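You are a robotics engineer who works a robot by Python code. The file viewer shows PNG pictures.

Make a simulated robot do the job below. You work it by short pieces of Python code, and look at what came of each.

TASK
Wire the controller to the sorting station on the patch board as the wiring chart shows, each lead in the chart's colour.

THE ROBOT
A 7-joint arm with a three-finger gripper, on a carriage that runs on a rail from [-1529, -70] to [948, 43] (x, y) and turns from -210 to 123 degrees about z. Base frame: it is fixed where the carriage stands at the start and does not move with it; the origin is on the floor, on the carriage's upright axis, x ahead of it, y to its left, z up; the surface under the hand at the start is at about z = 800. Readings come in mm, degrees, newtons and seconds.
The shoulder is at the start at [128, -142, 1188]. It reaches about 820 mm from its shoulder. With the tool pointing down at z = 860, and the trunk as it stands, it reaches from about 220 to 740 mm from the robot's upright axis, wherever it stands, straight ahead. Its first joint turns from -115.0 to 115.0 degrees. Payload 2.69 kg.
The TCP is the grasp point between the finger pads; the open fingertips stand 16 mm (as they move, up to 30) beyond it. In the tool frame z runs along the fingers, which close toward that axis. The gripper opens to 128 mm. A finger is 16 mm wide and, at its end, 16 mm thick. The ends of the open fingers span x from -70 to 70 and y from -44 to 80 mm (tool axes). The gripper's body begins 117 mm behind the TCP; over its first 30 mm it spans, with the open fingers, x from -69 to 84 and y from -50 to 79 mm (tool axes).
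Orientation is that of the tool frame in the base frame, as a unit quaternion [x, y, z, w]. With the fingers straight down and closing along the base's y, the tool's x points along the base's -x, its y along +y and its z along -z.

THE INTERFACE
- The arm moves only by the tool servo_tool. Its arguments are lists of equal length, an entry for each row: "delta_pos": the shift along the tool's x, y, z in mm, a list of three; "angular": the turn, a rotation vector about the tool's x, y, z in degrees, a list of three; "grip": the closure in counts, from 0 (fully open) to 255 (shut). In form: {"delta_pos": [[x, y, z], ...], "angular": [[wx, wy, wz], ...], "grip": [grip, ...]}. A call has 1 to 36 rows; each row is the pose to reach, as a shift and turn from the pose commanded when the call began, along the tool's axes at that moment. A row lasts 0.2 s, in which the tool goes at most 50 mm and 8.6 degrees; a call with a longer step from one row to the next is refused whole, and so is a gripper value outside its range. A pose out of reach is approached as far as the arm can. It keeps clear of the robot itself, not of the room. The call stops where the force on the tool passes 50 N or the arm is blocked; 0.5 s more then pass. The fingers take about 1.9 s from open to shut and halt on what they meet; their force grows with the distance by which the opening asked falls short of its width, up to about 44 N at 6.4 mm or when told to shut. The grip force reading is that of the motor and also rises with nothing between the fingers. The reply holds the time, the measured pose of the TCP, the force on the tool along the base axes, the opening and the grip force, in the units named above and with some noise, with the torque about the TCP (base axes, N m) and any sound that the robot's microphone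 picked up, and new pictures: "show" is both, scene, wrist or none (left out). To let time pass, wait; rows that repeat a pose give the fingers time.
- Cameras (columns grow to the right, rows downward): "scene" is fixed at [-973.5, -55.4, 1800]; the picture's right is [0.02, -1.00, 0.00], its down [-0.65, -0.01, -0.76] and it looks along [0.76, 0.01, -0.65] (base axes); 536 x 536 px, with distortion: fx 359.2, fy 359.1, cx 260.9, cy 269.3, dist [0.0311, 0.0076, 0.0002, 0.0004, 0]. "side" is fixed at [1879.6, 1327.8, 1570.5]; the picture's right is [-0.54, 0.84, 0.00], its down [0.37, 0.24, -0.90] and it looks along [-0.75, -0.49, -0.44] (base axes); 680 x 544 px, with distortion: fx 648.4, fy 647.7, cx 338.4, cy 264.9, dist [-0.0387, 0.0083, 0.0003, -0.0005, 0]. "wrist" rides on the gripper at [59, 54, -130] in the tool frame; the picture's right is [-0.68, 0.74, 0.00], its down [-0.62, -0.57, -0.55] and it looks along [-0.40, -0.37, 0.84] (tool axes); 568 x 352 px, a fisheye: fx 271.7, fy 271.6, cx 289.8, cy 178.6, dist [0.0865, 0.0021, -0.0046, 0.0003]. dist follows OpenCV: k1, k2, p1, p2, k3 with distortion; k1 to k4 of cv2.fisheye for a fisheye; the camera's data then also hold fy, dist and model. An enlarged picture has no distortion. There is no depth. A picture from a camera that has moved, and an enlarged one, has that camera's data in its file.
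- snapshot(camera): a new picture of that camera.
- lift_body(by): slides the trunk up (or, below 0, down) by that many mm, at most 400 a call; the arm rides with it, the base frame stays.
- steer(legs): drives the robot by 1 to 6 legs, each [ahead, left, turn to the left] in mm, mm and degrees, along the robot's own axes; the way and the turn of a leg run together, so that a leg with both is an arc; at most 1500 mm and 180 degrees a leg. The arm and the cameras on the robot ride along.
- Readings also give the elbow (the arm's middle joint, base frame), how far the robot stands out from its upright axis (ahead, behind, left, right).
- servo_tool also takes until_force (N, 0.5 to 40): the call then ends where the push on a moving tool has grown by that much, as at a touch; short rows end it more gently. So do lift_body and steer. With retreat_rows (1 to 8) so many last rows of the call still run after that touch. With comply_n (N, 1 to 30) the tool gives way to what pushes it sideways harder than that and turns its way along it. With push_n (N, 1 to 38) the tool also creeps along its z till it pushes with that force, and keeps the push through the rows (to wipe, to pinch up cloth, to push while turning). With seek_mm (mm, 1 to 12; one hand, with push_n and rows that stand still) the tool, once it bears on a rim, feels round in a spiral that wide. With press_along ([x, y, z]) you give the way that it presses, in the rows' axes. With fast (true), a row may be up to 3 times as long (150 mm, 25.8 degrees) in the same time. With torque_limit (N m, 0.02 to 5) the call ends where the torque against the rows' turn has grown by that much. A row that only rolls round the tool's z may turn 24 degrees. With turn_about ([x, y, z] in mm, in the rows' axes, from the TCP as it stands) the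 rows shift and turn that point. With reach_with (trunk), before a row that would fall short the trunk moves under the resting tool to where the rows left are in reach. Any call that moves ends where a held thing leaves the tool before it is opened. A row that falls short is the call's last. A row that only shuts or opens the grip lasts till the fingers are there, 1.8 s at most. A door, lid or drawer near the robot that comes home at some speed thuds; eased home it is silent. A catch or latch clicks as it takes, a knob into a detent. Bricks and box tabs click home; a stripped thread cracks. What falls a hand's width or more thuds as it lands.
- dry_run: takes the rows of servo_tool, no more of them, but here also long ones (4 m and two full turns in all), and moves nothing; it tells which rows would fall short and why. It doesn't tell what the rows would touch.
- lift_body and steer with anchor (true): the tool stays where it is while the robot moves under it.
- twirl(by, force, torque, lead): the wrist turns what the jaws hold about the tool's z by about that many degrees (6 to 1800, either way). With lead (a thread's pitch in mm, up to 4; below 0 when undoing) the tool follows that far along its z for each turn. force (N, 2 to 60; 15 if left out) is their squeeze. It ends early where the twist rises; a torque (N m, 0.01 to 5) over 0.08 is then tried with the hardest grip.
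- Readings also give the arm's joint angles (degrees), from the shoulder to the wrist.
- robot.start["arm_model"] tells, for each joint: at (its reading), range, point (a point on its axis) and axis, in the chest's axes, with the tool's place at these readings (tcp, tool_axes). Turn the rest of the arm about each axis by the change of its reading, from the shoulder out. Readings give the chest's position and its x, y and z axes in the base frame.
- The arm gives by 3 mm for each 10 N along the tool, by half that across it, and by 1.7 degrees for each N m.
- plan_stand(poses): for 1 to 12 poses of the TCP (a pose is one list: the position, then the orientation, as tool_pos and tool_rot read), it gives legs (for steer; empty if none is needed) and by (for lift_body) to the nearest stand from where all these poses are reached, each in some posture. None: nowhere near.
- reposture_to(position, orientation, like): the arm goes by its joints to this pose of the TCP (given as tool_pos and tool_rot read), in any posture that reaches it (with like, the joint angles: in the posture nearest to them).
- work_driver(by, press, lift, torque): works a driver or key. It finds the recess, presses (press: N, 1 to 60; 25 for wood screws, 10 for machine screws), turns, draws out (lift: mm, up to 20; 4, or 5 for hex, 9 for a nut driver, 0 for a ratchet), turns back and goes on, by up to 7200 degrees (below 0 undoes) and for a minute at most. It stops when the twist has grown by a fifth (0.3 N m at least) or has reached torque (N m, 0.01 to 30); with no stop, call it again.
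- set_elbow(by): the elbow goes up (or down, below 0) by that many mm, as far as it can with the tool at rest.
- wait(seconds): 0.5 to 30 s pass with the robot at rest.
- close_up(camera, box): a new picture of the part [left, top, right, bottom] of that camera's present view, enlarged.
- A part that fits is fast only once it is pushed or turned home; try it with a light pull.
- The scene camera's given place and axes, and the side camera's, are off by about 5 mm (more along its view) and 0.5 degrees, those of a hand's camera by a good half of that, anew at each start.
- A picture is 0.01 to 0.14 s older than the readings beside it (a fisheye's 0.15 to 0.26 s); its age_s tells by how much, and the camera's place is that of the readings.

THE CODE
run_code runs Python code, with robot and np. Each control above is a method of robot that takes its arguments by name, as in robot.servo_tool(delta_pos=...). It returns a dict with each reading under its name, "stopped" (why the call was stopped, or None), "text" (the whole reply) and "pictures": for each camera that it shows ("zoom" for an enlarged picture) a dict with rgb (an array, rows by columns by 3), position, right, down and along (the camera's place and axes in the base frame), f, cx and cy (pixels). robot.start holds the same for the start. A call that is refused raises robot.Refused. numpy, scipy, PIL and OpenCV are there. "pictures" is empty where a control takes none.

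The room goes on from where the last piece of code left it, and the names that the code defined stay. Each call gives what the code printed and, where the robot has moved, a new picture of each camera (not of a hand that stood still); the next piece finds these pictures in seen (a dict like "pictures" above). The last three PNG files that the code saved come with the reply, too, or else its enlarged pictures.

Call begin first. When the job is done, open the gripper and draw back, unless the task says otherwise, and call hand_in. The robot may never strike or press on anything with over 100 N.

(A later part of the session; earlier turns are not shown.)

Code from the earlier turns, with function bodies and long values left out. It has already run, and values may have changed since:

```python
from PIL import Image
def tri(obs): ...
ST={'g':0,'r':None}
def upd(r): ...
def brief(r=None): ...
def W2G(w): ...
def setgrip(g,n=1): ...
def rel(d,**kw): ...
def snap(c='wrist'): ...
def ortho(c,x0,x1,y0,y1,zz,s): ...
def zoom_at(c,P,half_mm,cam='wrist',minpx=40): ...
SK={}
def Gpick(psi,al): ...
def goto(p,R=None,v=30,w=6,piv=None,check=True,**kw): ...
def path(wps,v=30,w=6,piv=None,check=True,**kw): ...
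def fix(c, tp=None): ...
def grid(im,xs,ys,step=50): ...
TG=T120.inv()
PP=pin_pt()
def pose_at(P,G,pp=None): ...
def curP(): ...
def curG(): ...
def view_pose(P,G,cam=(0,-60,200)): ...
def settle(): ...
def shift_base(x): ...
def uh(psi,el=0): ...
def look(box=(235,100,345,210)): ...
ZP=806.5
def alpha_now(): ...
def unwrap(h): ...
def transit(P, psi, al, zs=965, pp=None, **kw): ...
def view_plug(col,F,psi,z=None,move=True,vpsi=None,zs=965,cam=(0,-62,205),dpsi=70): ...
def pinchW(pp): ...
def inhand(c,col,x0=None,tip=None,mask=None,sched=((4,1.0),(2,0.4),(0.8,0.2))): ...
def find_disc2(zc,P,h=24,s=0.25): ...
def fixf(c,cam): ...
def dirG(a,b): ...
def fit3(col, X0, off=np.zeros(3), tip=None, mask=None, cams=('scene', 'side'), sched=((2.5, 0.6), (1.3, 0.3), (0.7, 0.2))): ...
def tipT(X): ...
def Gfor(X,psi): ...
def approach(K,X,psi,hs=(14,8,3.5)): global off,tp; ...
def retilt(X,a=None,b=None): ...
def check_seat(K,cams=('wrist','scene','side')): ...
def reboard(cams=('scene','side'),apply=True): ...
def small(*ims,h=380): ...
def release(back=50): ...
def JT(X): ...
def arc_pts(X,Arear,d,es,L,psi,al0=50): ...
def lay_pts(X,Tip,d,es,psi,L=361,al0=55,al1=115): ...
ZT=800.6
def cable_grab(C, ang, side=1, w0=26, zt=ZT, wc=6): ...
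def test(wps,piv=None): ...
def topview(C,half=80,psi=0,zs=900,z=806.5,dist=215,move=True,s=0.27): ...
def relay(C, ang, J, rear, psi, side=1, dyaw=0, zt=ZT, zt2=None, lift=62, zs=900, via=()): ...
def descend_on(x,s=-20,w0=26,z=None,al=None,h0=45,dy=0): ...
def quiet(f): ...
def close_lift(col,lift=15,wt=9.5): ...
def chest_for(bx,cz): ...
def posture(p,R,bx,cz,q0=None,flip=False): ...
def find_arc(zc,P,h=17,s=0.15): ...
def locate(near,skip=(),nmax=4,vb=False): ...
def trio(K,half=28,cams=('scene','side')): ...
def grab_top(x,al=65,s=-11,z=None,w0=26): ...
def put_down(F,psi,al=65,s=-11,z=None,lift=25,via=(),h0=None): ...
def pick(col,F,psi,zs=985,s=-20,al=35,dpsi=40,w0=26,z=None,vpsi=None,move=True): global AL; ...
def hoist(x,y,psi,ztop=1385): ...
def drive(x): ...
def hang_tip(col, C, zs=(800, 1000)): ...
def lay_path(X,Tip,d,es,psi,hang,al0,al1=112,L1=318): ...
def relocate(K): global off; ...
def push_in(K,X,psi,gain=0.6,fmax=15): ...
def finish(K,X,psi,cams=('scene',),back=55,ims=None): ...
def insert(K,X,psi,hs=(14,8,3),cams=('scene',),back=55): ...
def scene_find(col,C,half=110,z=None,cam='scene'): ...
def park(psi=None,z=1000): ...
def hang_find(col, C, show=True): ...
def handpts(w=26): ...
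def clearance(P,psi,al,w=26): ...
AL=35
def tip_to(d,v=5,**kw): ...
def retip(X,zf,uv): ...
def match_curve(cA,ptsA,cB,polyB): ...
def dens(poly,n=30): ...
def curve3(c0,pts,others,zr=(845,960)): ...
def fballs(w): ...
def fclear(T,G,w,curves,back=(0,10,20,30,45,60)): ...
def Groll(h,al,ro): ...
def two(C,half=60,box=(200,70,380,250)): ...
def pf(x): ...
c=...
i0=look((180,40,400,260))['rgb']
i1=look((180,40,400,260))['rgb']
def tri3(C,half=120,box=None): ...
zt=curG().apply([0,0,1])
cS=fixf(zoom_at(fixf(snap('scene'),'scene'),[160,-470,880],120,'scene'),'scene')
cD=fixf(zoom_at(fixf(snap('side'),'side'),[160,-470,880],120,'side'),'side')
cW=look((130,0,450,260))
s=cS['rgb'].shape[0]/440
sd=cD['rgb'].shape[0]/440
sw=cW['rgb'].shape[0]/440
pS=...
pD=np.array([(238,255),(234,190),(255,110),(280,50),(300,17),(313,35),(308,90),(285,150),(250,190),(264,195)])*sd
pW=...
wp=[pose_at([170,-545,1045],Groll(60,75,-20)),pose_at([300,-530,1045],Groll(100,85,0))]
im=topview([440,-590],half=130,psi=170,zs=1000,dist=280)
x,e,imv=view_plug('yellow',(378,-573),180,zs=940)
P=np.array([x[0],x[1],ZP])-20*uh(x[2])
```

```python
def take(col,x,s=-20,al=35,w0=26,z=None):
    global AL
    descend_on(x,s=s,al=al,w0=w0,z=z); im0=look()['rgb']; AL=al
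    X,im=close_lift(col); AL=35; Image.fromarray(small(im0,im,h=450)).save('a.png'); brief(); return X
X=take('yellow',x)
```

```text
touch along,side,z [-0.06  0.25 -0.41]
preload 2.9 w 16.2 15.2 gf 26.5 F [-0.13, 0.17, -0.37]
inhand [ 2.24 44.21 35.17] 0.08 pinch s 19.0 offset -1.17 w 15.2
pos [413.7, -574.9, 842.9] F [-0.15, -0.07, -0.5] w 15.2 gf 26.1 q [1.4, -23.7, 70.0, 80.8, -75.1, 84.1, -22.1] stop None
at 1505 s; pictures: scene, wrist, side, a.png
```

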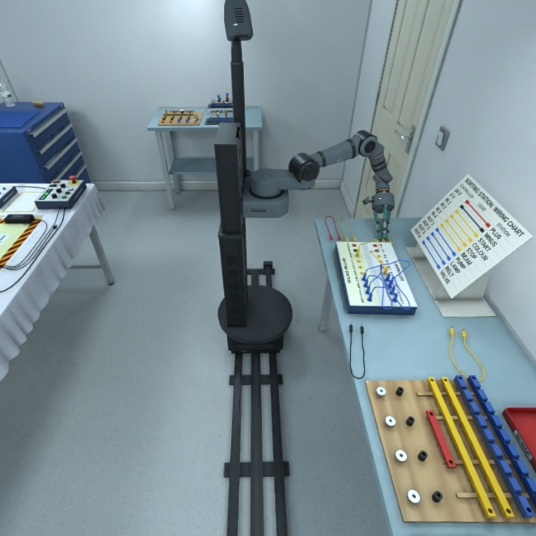

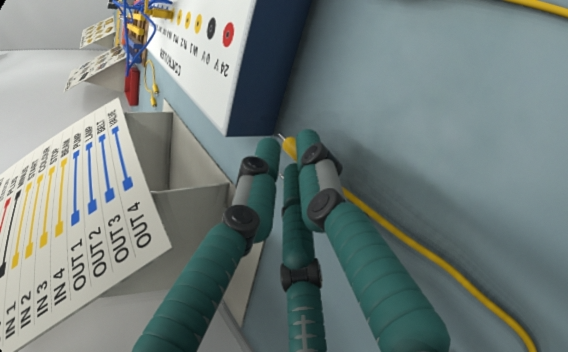

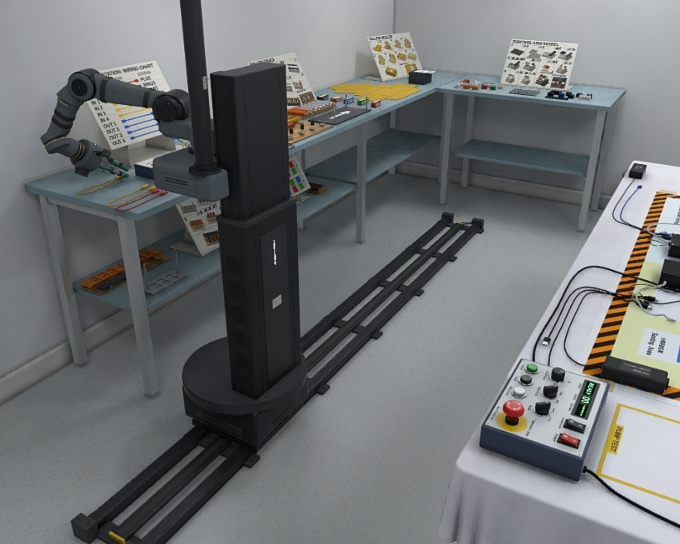

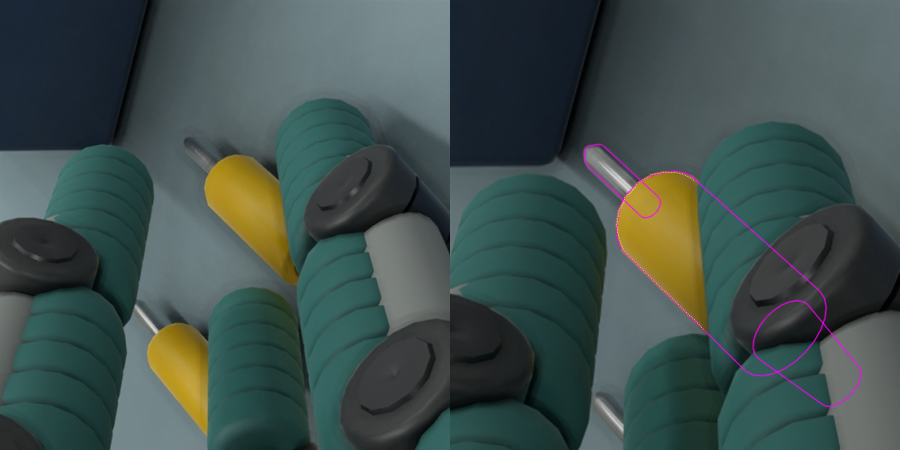

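```python
def W(): 
    w=ST['r']['grip_width']; print('w',w,'gf',ST['r']['grip_force'],'q',np.round(ST['r']['joint angles']).tolist())
    if w<13.5: raise Exception('lost')
P=curP()
path([pose_at([P[0],P[1],870],Gpick(178,42)),pose_at([385,-555,925],Gpick(182,65)),pose_at([340,-535,940],Gpick(195,88))],piv=PP,v=10,w=4); W()
shift_base(130); W()
path([pose_at([270,-522,932],Gpick(228,112))],piv=PP,v=10,w=4); W()
shift_base(-50); W()
K='IN3'; PSI=250; tp=tipT(X); G=Gfor(X,PSI); off=np.zeros(3)
path([pose_at(SK[K]+[45,0,26],G,tp)],piv=PP,v=8,w=4); settle(); W()
off,n=locate(K,vb=True); X1,im=fit3('yellow',X,off,cams=('scene',)); print(X)
Image.fromarray(im).save('a.png')
```

```text
w 15.2 gf 26.3 q [32.0, -23.0, 27.0, 101.0, -19.0, 60.0, -98.0]
base [124.2, 5.2, -89.1] None
w 15.2 gf 26.7 q [-0.0, -32.0, 31.0, 94.0, -20.0, 66.0, -59.0]
w 15.2 gf 26.3 q [16.0, -28.0, 40.0, 86.0, -3.0, 80.0, -127.0]
base [-48.8, 0.2, -89.2] None
w 15.2 gf 25.9 q [-1.0, -28.0, 47.0, 71.0, -2.0, 83.0, -111.0]
w 15.2 gf 25.8 q [-3.0, -17.0, 65.0, 49.0, -16.0, 115.0, -151.0]
loc [('IN3', 0.8, np.float64(9.57)), ('IN2', 1, np.float64(9.54)), ('START', 1, np.float64(9.59)), ('COLOUR', 0.8, np.float64(9.54))] [-0.34 -0.34 -0.27] res 0.02
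fit3 [-0.9   2.35 42.54 36.65 -0.42] [137, 75] [0.21, 0.16]
[ 0.    2.24 44.21 35.17  0.  ]
at 1528 s; pictures: scene, wrist, side, a.png
```

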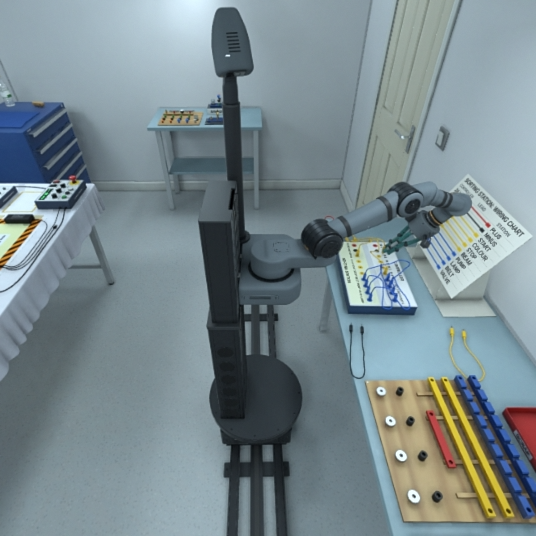

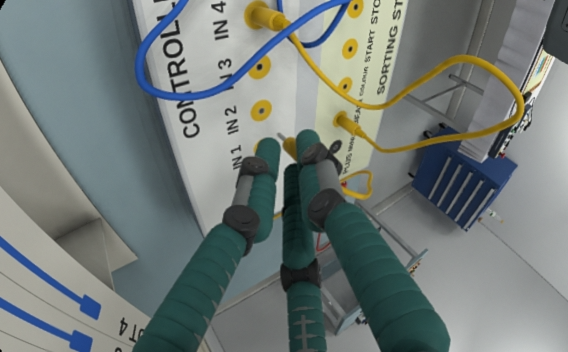

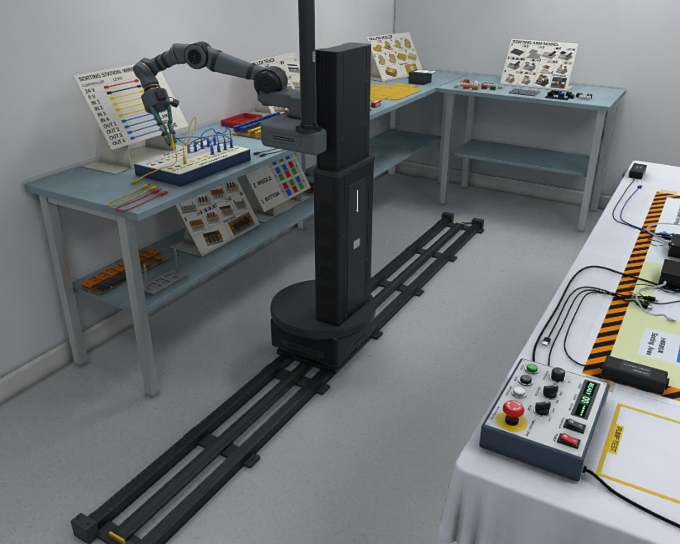

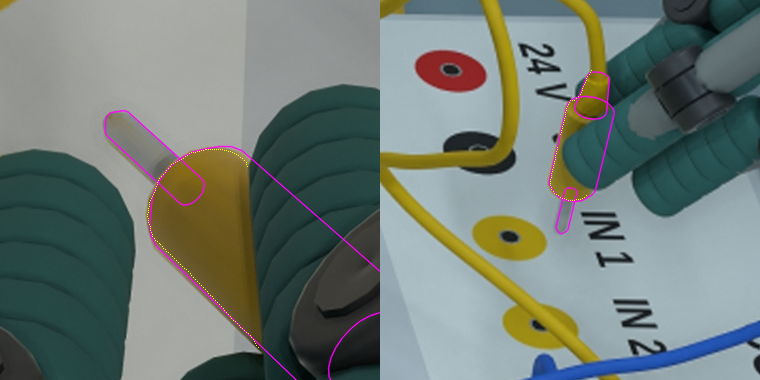

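```python
X=0.7*X+0.3*X1; tp=tipT(X); G=Gfor(X,PSI)
print(tip_to([35,0,11])); print(tip_to([0,0,10],v=4),ST['r']['mean force'])
approach(K,X,PSI,hs=(7,3)); W()
Image.fromarray(trio(K)).save('a.png')
```

```text
[35.74 -0.28 10.98]
[ 0.21  0.3  10.05] [0.17, -0.01, -0.18]
h 7 [0.11 1.17 7.13] 4 [0.04, 0.07, -0.13]
h 3 [ 0.26 -0.3   3.77] 4 [0.2, 0.18, -0.07]
w 15.2 gf 26.3 q [2.0, -19.0, 64.0, 57.0, -14.0, 108.0, -153.0]
at 1535 s; pictures: scene, wrist, side, a.png
```

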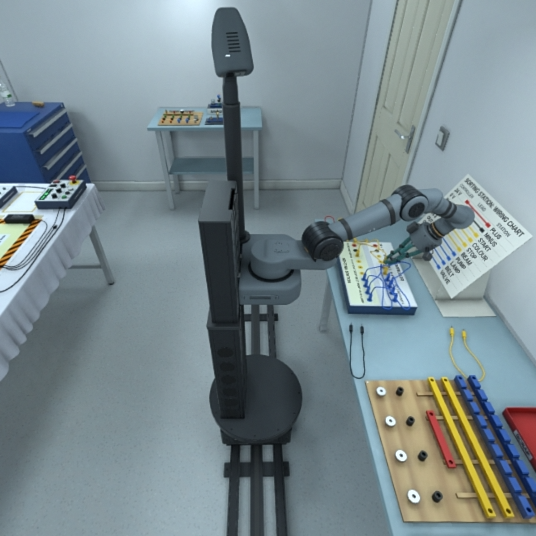

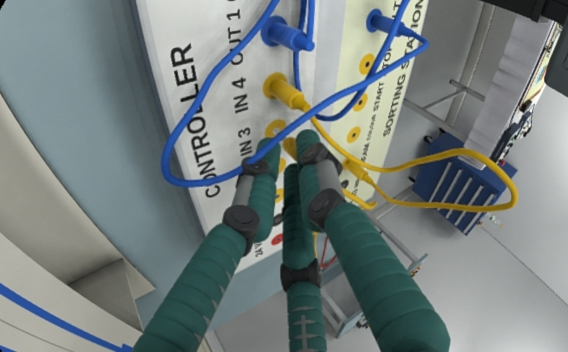

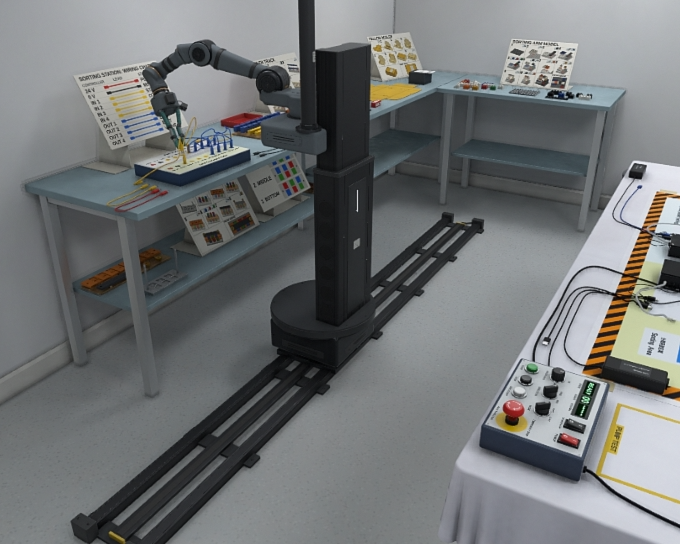

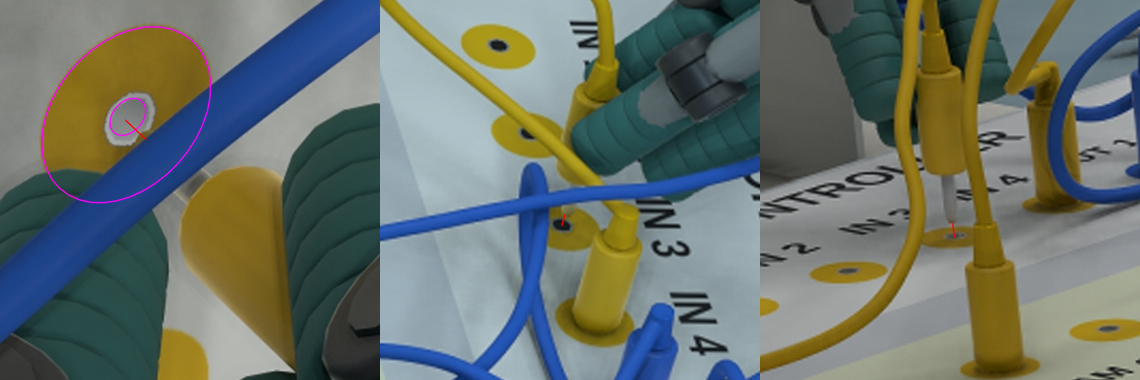

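```python
ok=finish(K,X,PSI,cams=('scene','side'),back=45); brief()
```

```text
entry [ 0.21 -0.08 -4.09] [-0.27, -0.25, 3.11]
push [ -0.48  -1.07 -12.3 ] 4 stopped True [-2.57, 0.65, -0.42] 15.2
push [  0.23  -0.17 -13.83] 4 stopped True [-1.14, 0.66, 2.8] 15.2
inserted True
pos [144.8, -560.6, 932.8] F [0.0, -0.21, -0.01] w 26.0 gf 0.3 q [-1.6, -12.2, 66.9, 42.7, -23.4, 124.0, -160.2] stop None
at 1550 s; pictures: scene, wrist, side, a.png
```

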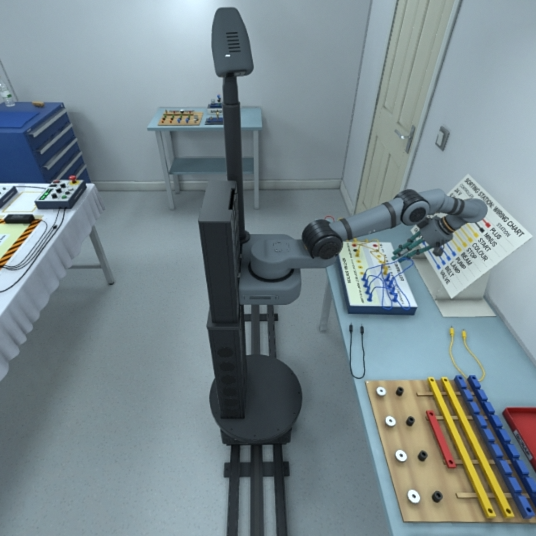

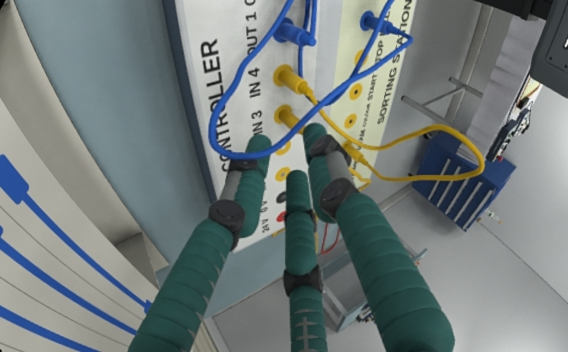

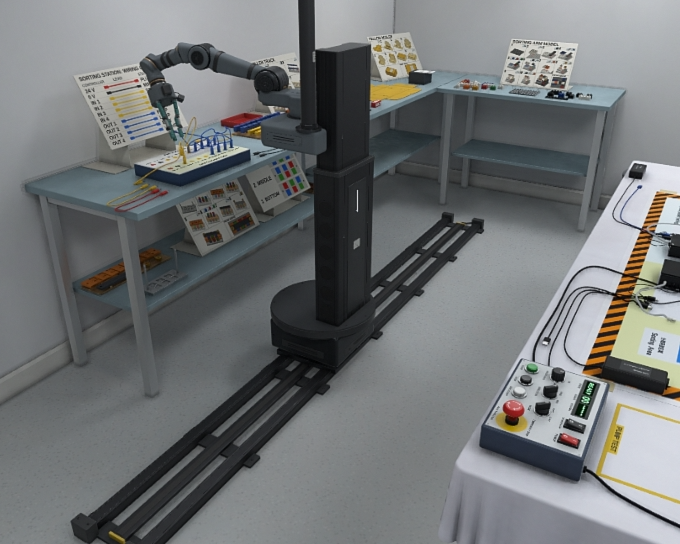

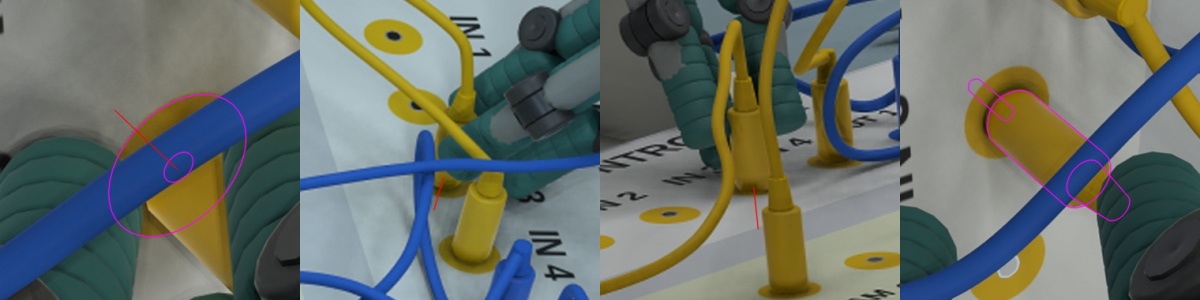

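```python
r=rel([25,-12,5],v=5,until_force=3); r=rel([30,-5,25],v=6,until_force=3); settle(); i0=snap()['rgb']
path([pose_at([260,-545,990],Gpick(225,100)),pose_at([300,-540,1000],Gpick(190,88))],piv=PP,v=15); i1=snap()['rgb']
drive(130); 
im=topview([400,-570],half=150,psi=170,zs=1000,dist=300,move=False) if False else None
brief(); Image.fromarray(small(i0,i1,h=400)).save('b.png')
drive(470)
transit([470,-580,990],180,82,zs=1000); settle()
c=fix(snap()); im=grid(*ortho(c,130,620,-720,-400,806.5,0.5),step=50); Image.fromarray(im).save('a.png')
```

```text
Traceback (most recent call last):
  File "code153", line 1, in <module>
    r=rel([25,-12,5],v=5,until_force=3); r=rel([30,-5,25],v=6,until_force=3); settle(); i0=snap()['rgb']
                                           ~~~^^^^^^^^^^^^^^^^^^^^^^^^^^^^^^
  File "code4", line 33, in rel
    def rel(d,**kw): return goto(ST['p']+np.array(d,float),**kw)
                            ~~~~^^^^^^^^^^^^^^^^^^^^^^^^^^^^^^^^
  File "code11", line 19, in goto
    return path([(p,R)],v,w,piv,check,**kw)
  File "code11", line 27, in path
    if 'short by' in t or 'out of reach' in t: raise Short(t)
                                               ^^^^^^^^^^^^^^
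Short: would fall short: row 2, 3, 4, 5, 6, 7 (row 2: joint 7 at its end (1 is at the shoulder); short by 7.0 mm and 0.0 degrees; no clear posture reaches the last pose from here; it does with the tool turned by [-11.0, -7.0, -8.0] degrees about the base axes; with reach_with the robot looks for a place from which the rows are in reach)
at 1552 s; pictures: scene, wrist, side
```

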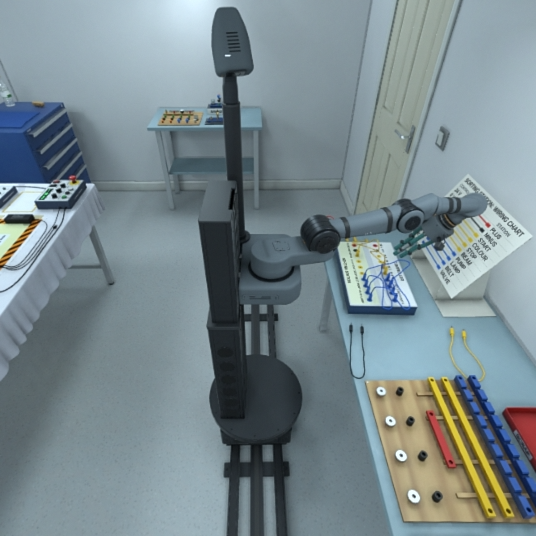

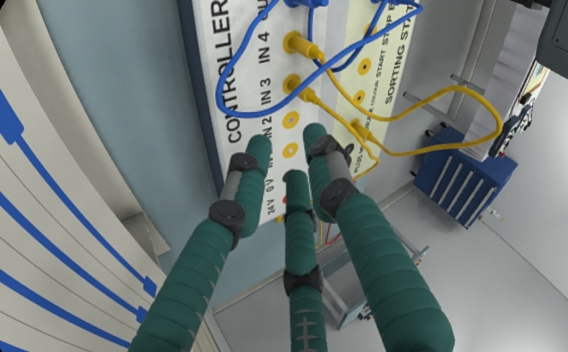

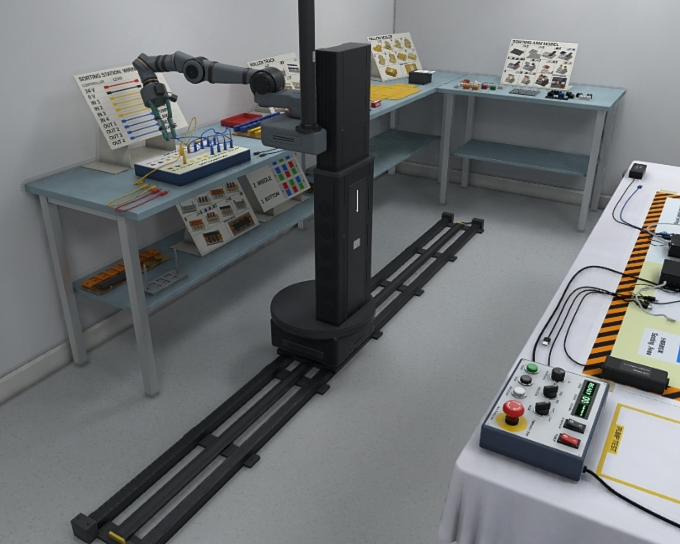

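```python
print(curP())
path([pose_at([205,-555,945],Gpick(238,110)),pose_at([260,-545,990],Gpick(220,97)),pose_at([290,-540,1000],Gpick(190,88))],piv=PP,v=12)
drive(250); 
def survey_table(C=(400,-560),half=(250,170),z=806.5):
    c=fix(snap()); return grid(*ortho(c,C[0]-half[0],C[0]+half[0],C[1]-half[1],C[1]+half[1],z,0.5),step=50)
p,R=view_pose([390,-560,806],Gpick(180,82),(0,-70,320)); transit(p+R.apply(PP),180,82,zs=1000); settle(); brief()
Image.fromarray(survey_table()).save('a.png')
```

```text
[ 177.75 -552.48  917.18]
base [255.3, 13.5, -89.1] None
pos [408.4, -529.0, 979.7] F [-0.03, 0.08, 0.03] w 26.0 gf 0.0 q [-7.9, -18.1, 26.3, 100.6, -26.7, 66.7, -46.6] stop None
at 1562 s; pictures: scene, wrist, side, a.png
```

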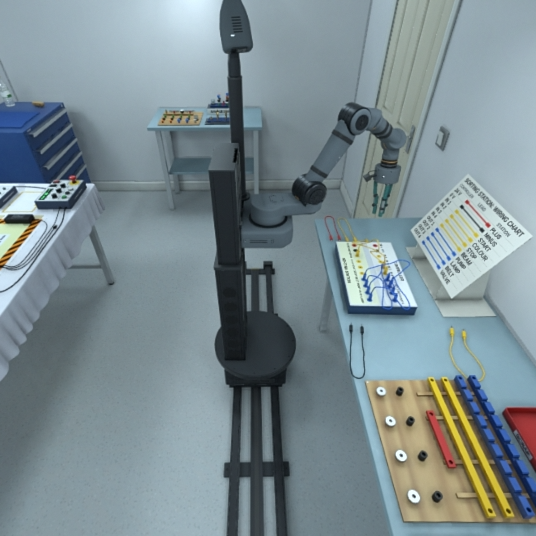

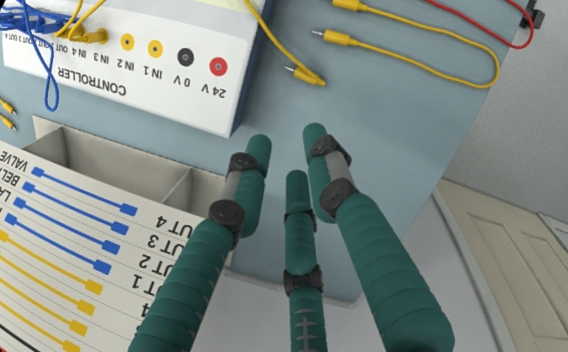

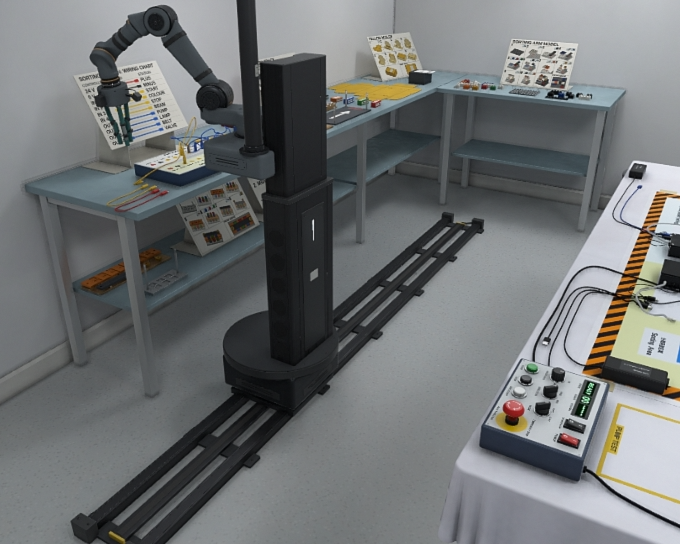

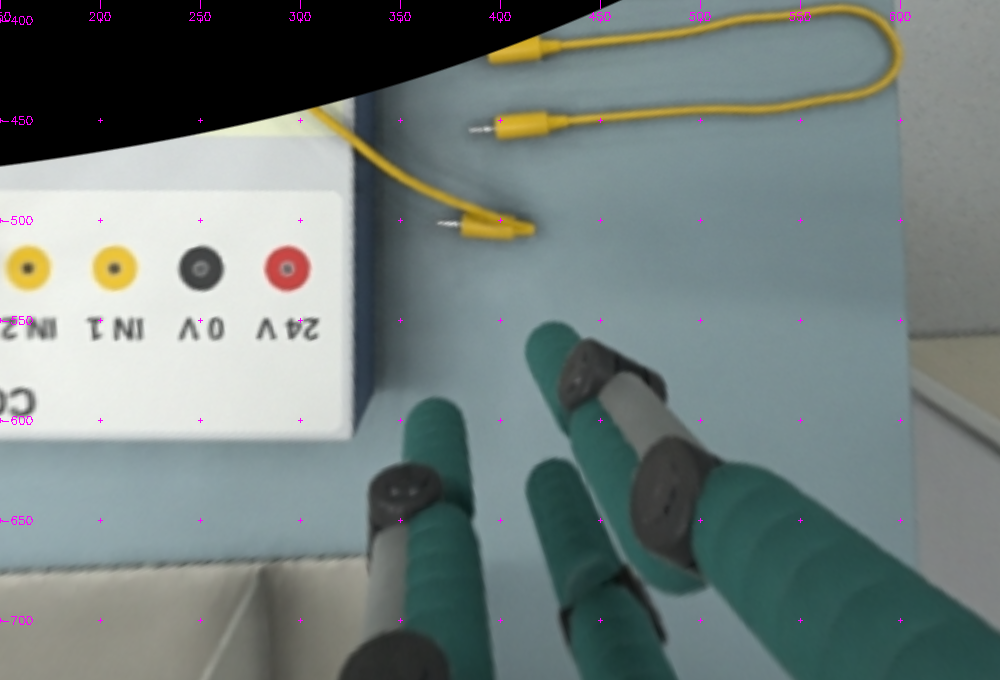

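```python
drive(430)
C=np.array([350,-470,830.])
p,R=view_pose(C,Gpick(180,82),(0,-75,250)); transit(p+R.apply(PP),180,82,zs=1000); settle(); cA=fix(zoom_at(fix(snap()),C+[-40,0,10],140))
p,R=view_pose(C,Gpick(100,82),(0,-75,250)); transit(p+R.apply(PP),100,82,zs=970); settle(); cB=fix(zoom_at(fix(snap()),C+[-10,0,10],120))
cS=fixf(zoom_at(fixf(snap('scene'),'scene'),[290,-470,860],130,'scene'),'scene'); cD=fixf(zoom_at(fixf(snap('side'),'side'),[300,-470,860],130,'side'),'side')
Image.fromarray(np.hstack([cA['rgb'],cB['rgb']])).save('a.png'); Image.fromarray(cS['rgb']).save('b.png'); Image.fromarray(cD['rgb']).save('c.png'); print(cA['rgb'].shape,cB['rgb'].shape)
```

```text
base [425.1, 16.7, -89.1] None
(568, 568, 3) (568, 568, 3)
at 1572 s; pictures: scene, wrist, side, a.png, b.png, c.png
```

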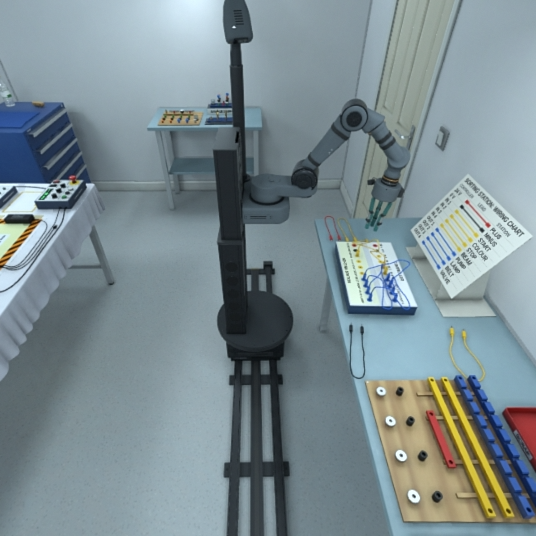

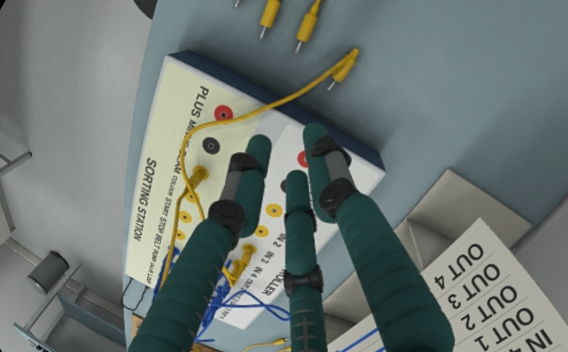

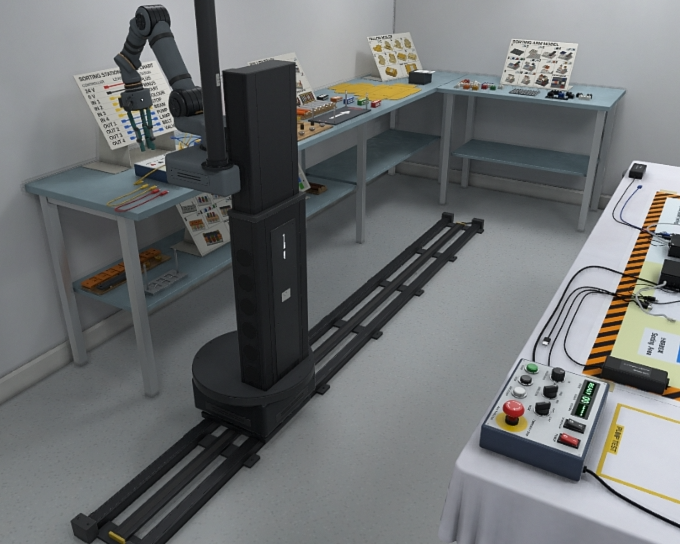

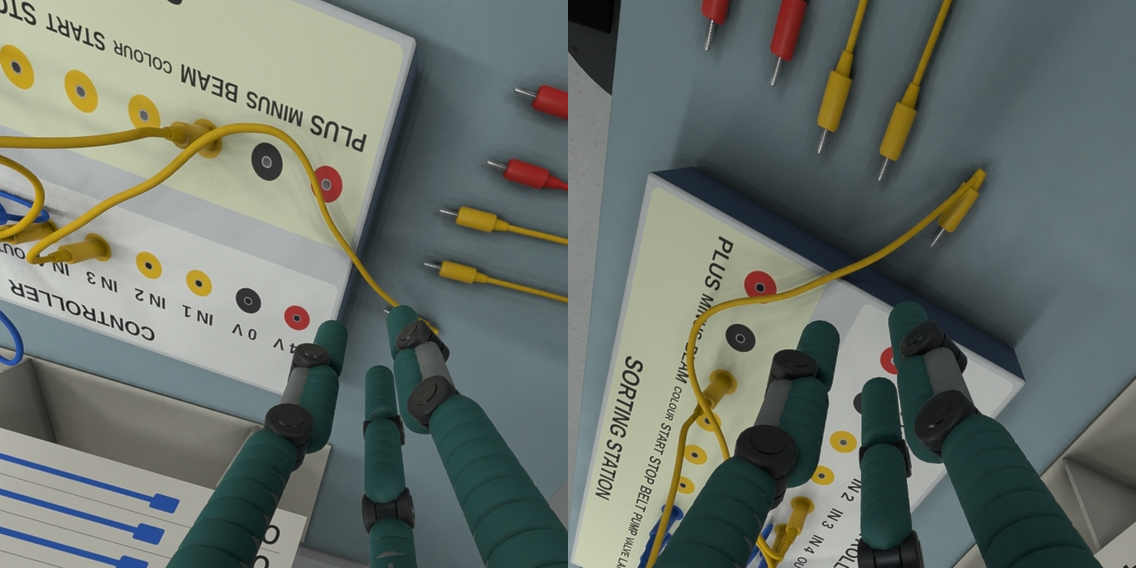

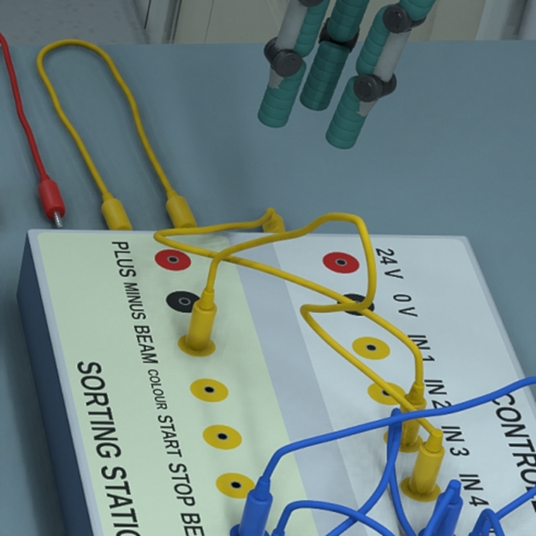

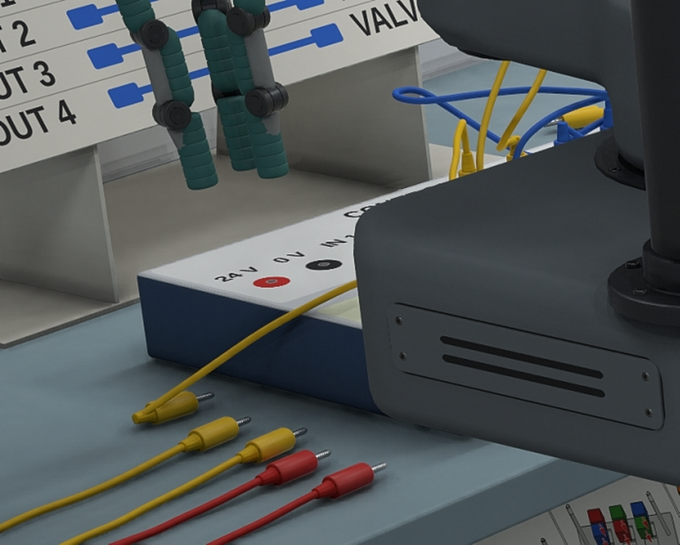

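```python
pA=[(436,333),(400,308),(375,284),(352,254),(335,228),(320,198),(305,160),(282,135),(250,127),(215,135),(170,168),(120,197),(70,226),(35,254)]
pD=[(137,418),(160,400),(220,361),(280,322),(320,301),(356,285),(420,262)]
pS=[(272,212),(262,222),(220,228),(170,232),(156,237),(170,244),(230,260),(300,281),(360,308),(405,338),(420,365),(417,390)]
pB=[(411,175),(385,198),(350,228),(310,256),(270,274),(225,292),(180,301),(140,311),(125,335),(128,380),(147,420)]
Cy=curve3(cB,pB[:6],[(cA,pA),(cD,pD)],zr=(800,930)); Cy2=curve3(cB,pB[5:],[(cA,pA),(cS,pS)],zr=(850,930))
Cy3=curve3(cA,pA[9:],[(cS,pS[5:])],zr=(860,940))
x,e,imv=view_plug('yellow',(380,-502),177,move=False); Image.fromarray(imv).save('a.png')
```

```text
(411, 175) [ 415.8 -503.9  807.5] 1.7
(385, 198) [ 399.8 -496.9  816.5] 1.2
(350, 228) [ 378.5 -487.4  827. ] 1.5
(310, 256) [ 357.1 -474.8  839.5] 0.6
(270, 274) [ 340.8 -460.   851. ] 1.2
(225, 292) [ 323. -443.  861.] 1.9
(225, 292) [ 323. -443.  861.] 1.9
(180, 301) [ 309.4 -424.1  869. ] 3.5
(140, 311) [ 296.1 -407.9  875.5] 7.1
(125, 335) [ 284.3 -407.3  885. ] 1.7
(128, 380) [ 262.5 -418.   891. ] 4.2
(147, 420) [ 246.2 -436.2  895.5] 5.5
(215, 135) [ 262.3 -416.7  892.5] 0.9
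(170, 168) [ 244.  -436.7  898. ] 0.3
(120, 197) [ 223.  -456.5  905. ] 1.0
(70, 226) [ 198.5 -478.3  909.5] 0.7
(35, 254) [ 173.4 -502.3  907.5] 0.4
plug [ 382.71 -502.11  176.12] score 550 err 0.15 173
at 1572 s; pictures: a.png
```

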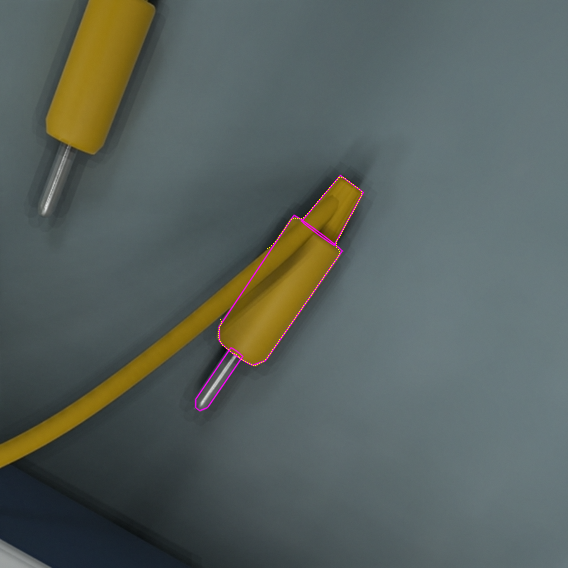

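```python
shift_base(260)
gp=np.array([373.,-484.5,830]); ppc=TG.apply([0,3.5,16]); H=62; G=Gpick(H,90)
transit(gp+[0,0,60],H,90,zs=930,pp=ppc); setgrip(W2G(24),1); settle()
for h in (30,12): goto(*pose_at(gp+[0,0,h],G,ppc),v=5); settle()
e=pinchW(ppc)-gp; goto(ST['p']-e*[0.6,0.6,1],v=2,until_force=3); settle(); print(pinchW(ppc)-gp); i0=look((200,70,380,250))['rgb']
setgrip(W2G(12),2); setgrip(W2G(5),2); settle(); brief()
rel([0,0,30],v=5); rel([5,-15,35],v=5); upd(robot.wait(seconds=1.5)); brief()
i1=look((180,40,400,260))['rgb']; cD=fixf(zoom_at(fixf(snap('side'),'side'),[400,-510,850],90,'side'),'side'); cS=fixf(zoom_at(fixf(snap('scene'),'scene'),[400,-510,850],90,'scene'),'scene')
Image.fromarray(small(i0,i1,cS['rgb'],cD['rgb'],h=400)).save('a.png')
```

```text
base [254.9, 12.1, -89.0] None
[-0.17 -0.36 -0.21]
pos [371.2, -487.9, 845.8] F [0.22, -0.03, -0.09] w 6.3 gf 4.6 q [-18.8, 8.2, 35.5, 127.5, -5.0, 19.6, 64.9] stop None
pos [377.2, -504.0, 912.6] F [0.08, 0.1, 0.11] w 6.3 gf 4.1 q [-17.9, 6.6, 26.0, 121.1, -9.8, 38.0, 60.8] stop None
at 1594 s; pictures: scene, wrist, side, a.png
```

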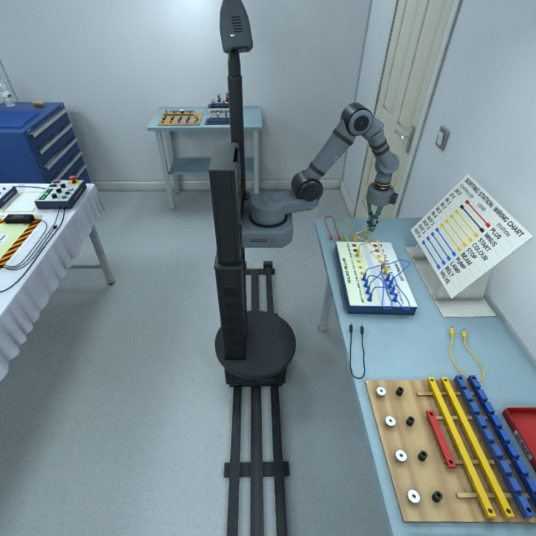

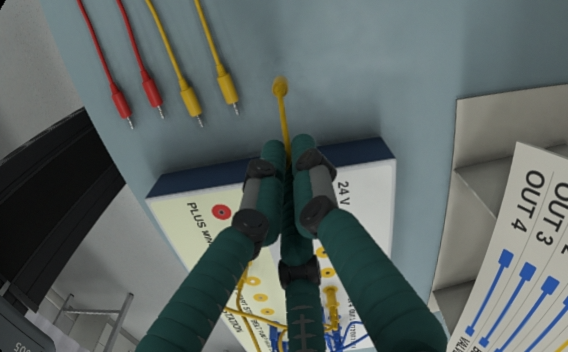

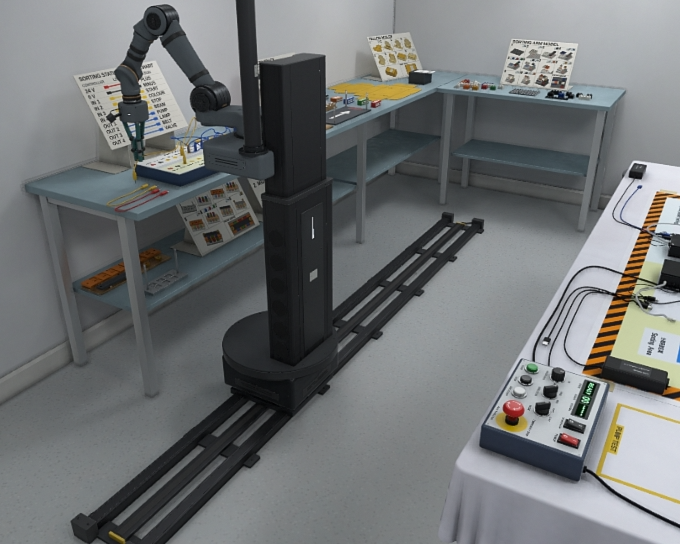

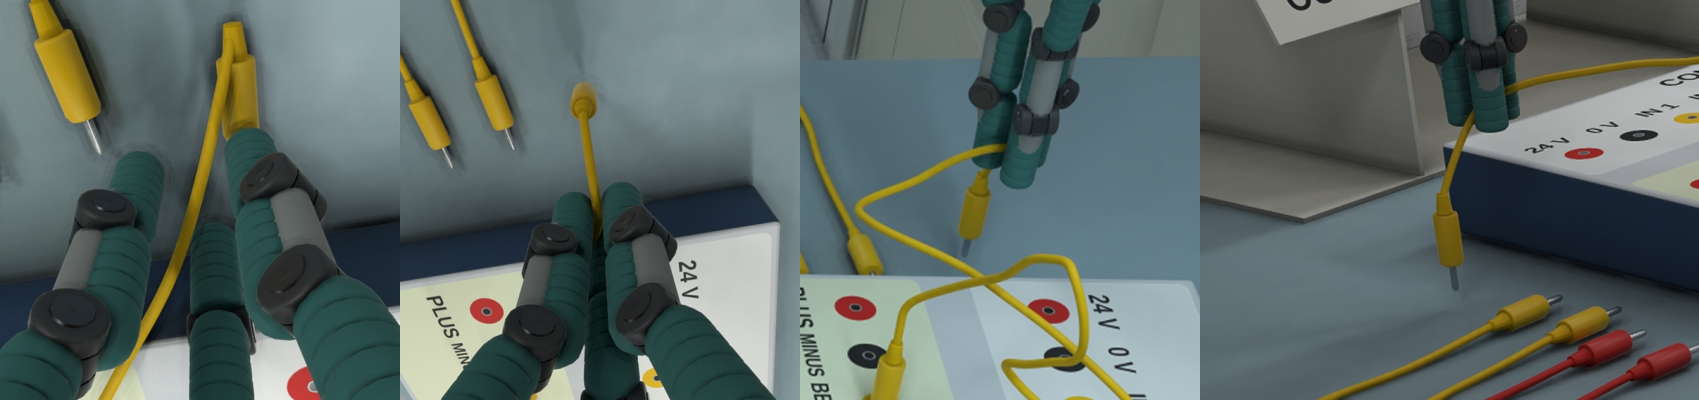

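```python
T,e=tri([(cS,np.array([166,256])*cS['rgb'].shape[0]/400),(cD,np.array([255,291])*cD['rgb'].shape[0]/400)]); print(T,e,pinchW(ppc))
dT=pinchW(ppc)-T
def lay_short(Tip,psi,dT,G,ppc,sink=0):
    Tip=np.array([Tip[0],Tip[1],ZT])
    path([pose_at(Tip+dT+[0,0,8],G,ppc)],v=6,piv=PP); upd(robot.wait(seconds=1.5))
    wp=[pose_at(Tip+dT-uh(psi)*(49*np.cos(a)+dd)+[0,0,49*np.sin(a)+6*np.cos(a)-49-dz],G,ppc) for a,dd,dz in zip(np.radians([90,78,62,45,28,12,0]),[0,2,4,5,6,7,8],[0,2,4,6,9,12,14+sink])]
    print(wp[-1][0]+G.apply([0,0,29]))
    path(wp,v=4,piv=PP,until_force=3); settle()
lay_short((416,-562),258,dT,G,ppc)
i1=look((180,40,400,260))['rgb']; cD=fixf(zoom_at(fixf(snap('side'),'side'),[400,-510,830],90,'side'),'side'); brief()
Image.fromarray(small(i1,cD['rgb'],h=500)).save('a.png')
```

```text
[ 410.71 -502.91  807.65] [0.29, 0.29] [ 378.83 -500.96  896.59]
[ 394.33 -507.38  819.54]
pos [392.9, -508.4, 848.0] F [-0.29, 0.41, 0.14] w 6.3 gf 3.9 q [-20.0, 7.0, 37.7, 120.4, -6.5, 25.2, 65.5] stop None
at 1606 s; pictures: scene, wrist, side, a.png
```

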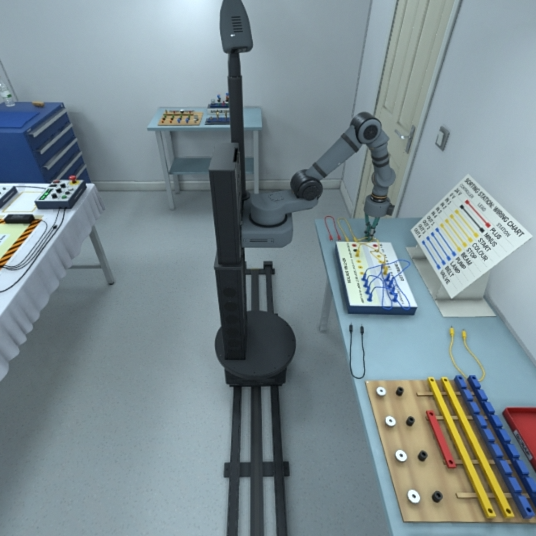

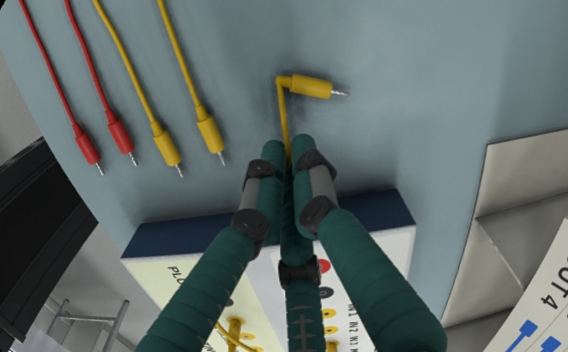

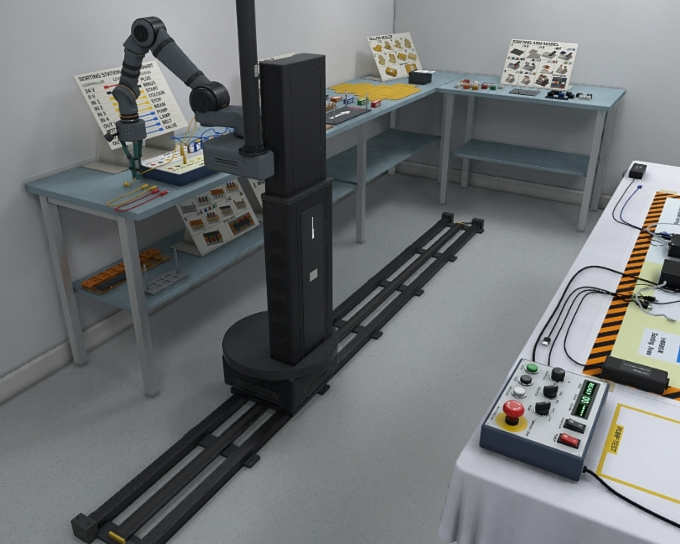

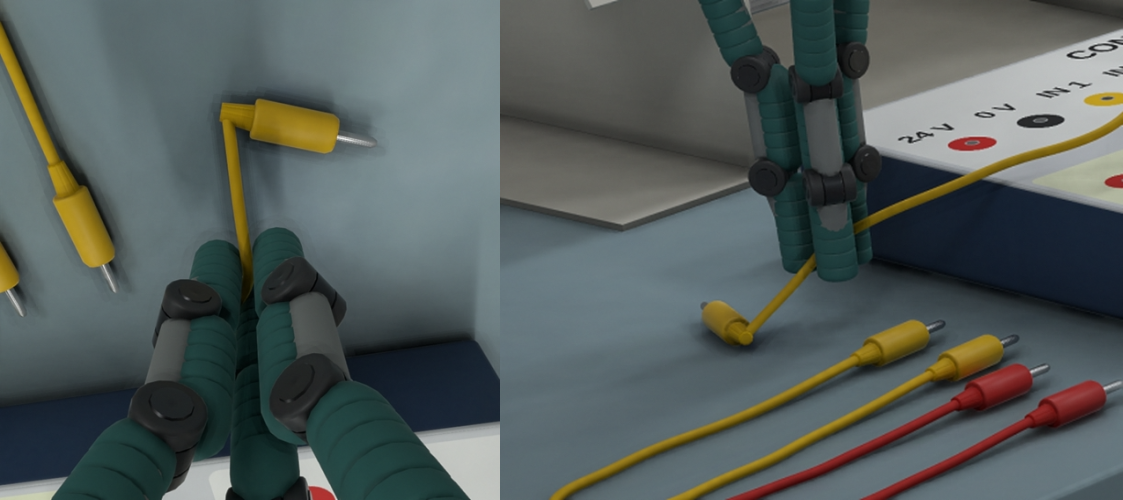

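```python
P=pinchW(ppc); path([pose_at(P+[0,16,0],Gpick(H-12,90),ppc)],v=3,piv=PP,until_force=3); settle()
setgrip(W2G(24),2); rel([0,0,50],v=8); upd(robot.wait(seconds=1.5))
x,e,imv=view_plug('yellow',(425,-548),250,move=False,dpsi=60)
zz=fix(zoom_at(fix(snap()),[420,-520,806],80)); im=grid(*ortho(zz,340,500,-600,-440,806.5,0.3),step=20)
Image.fromarray(small(imv,im,h=530)).save('a.png')
```

```text
plug [ 393.6  -521.54  249.81] score 467 err 0.11 192
at 1613 s; pictures: scene, wrist, side, a.png
```

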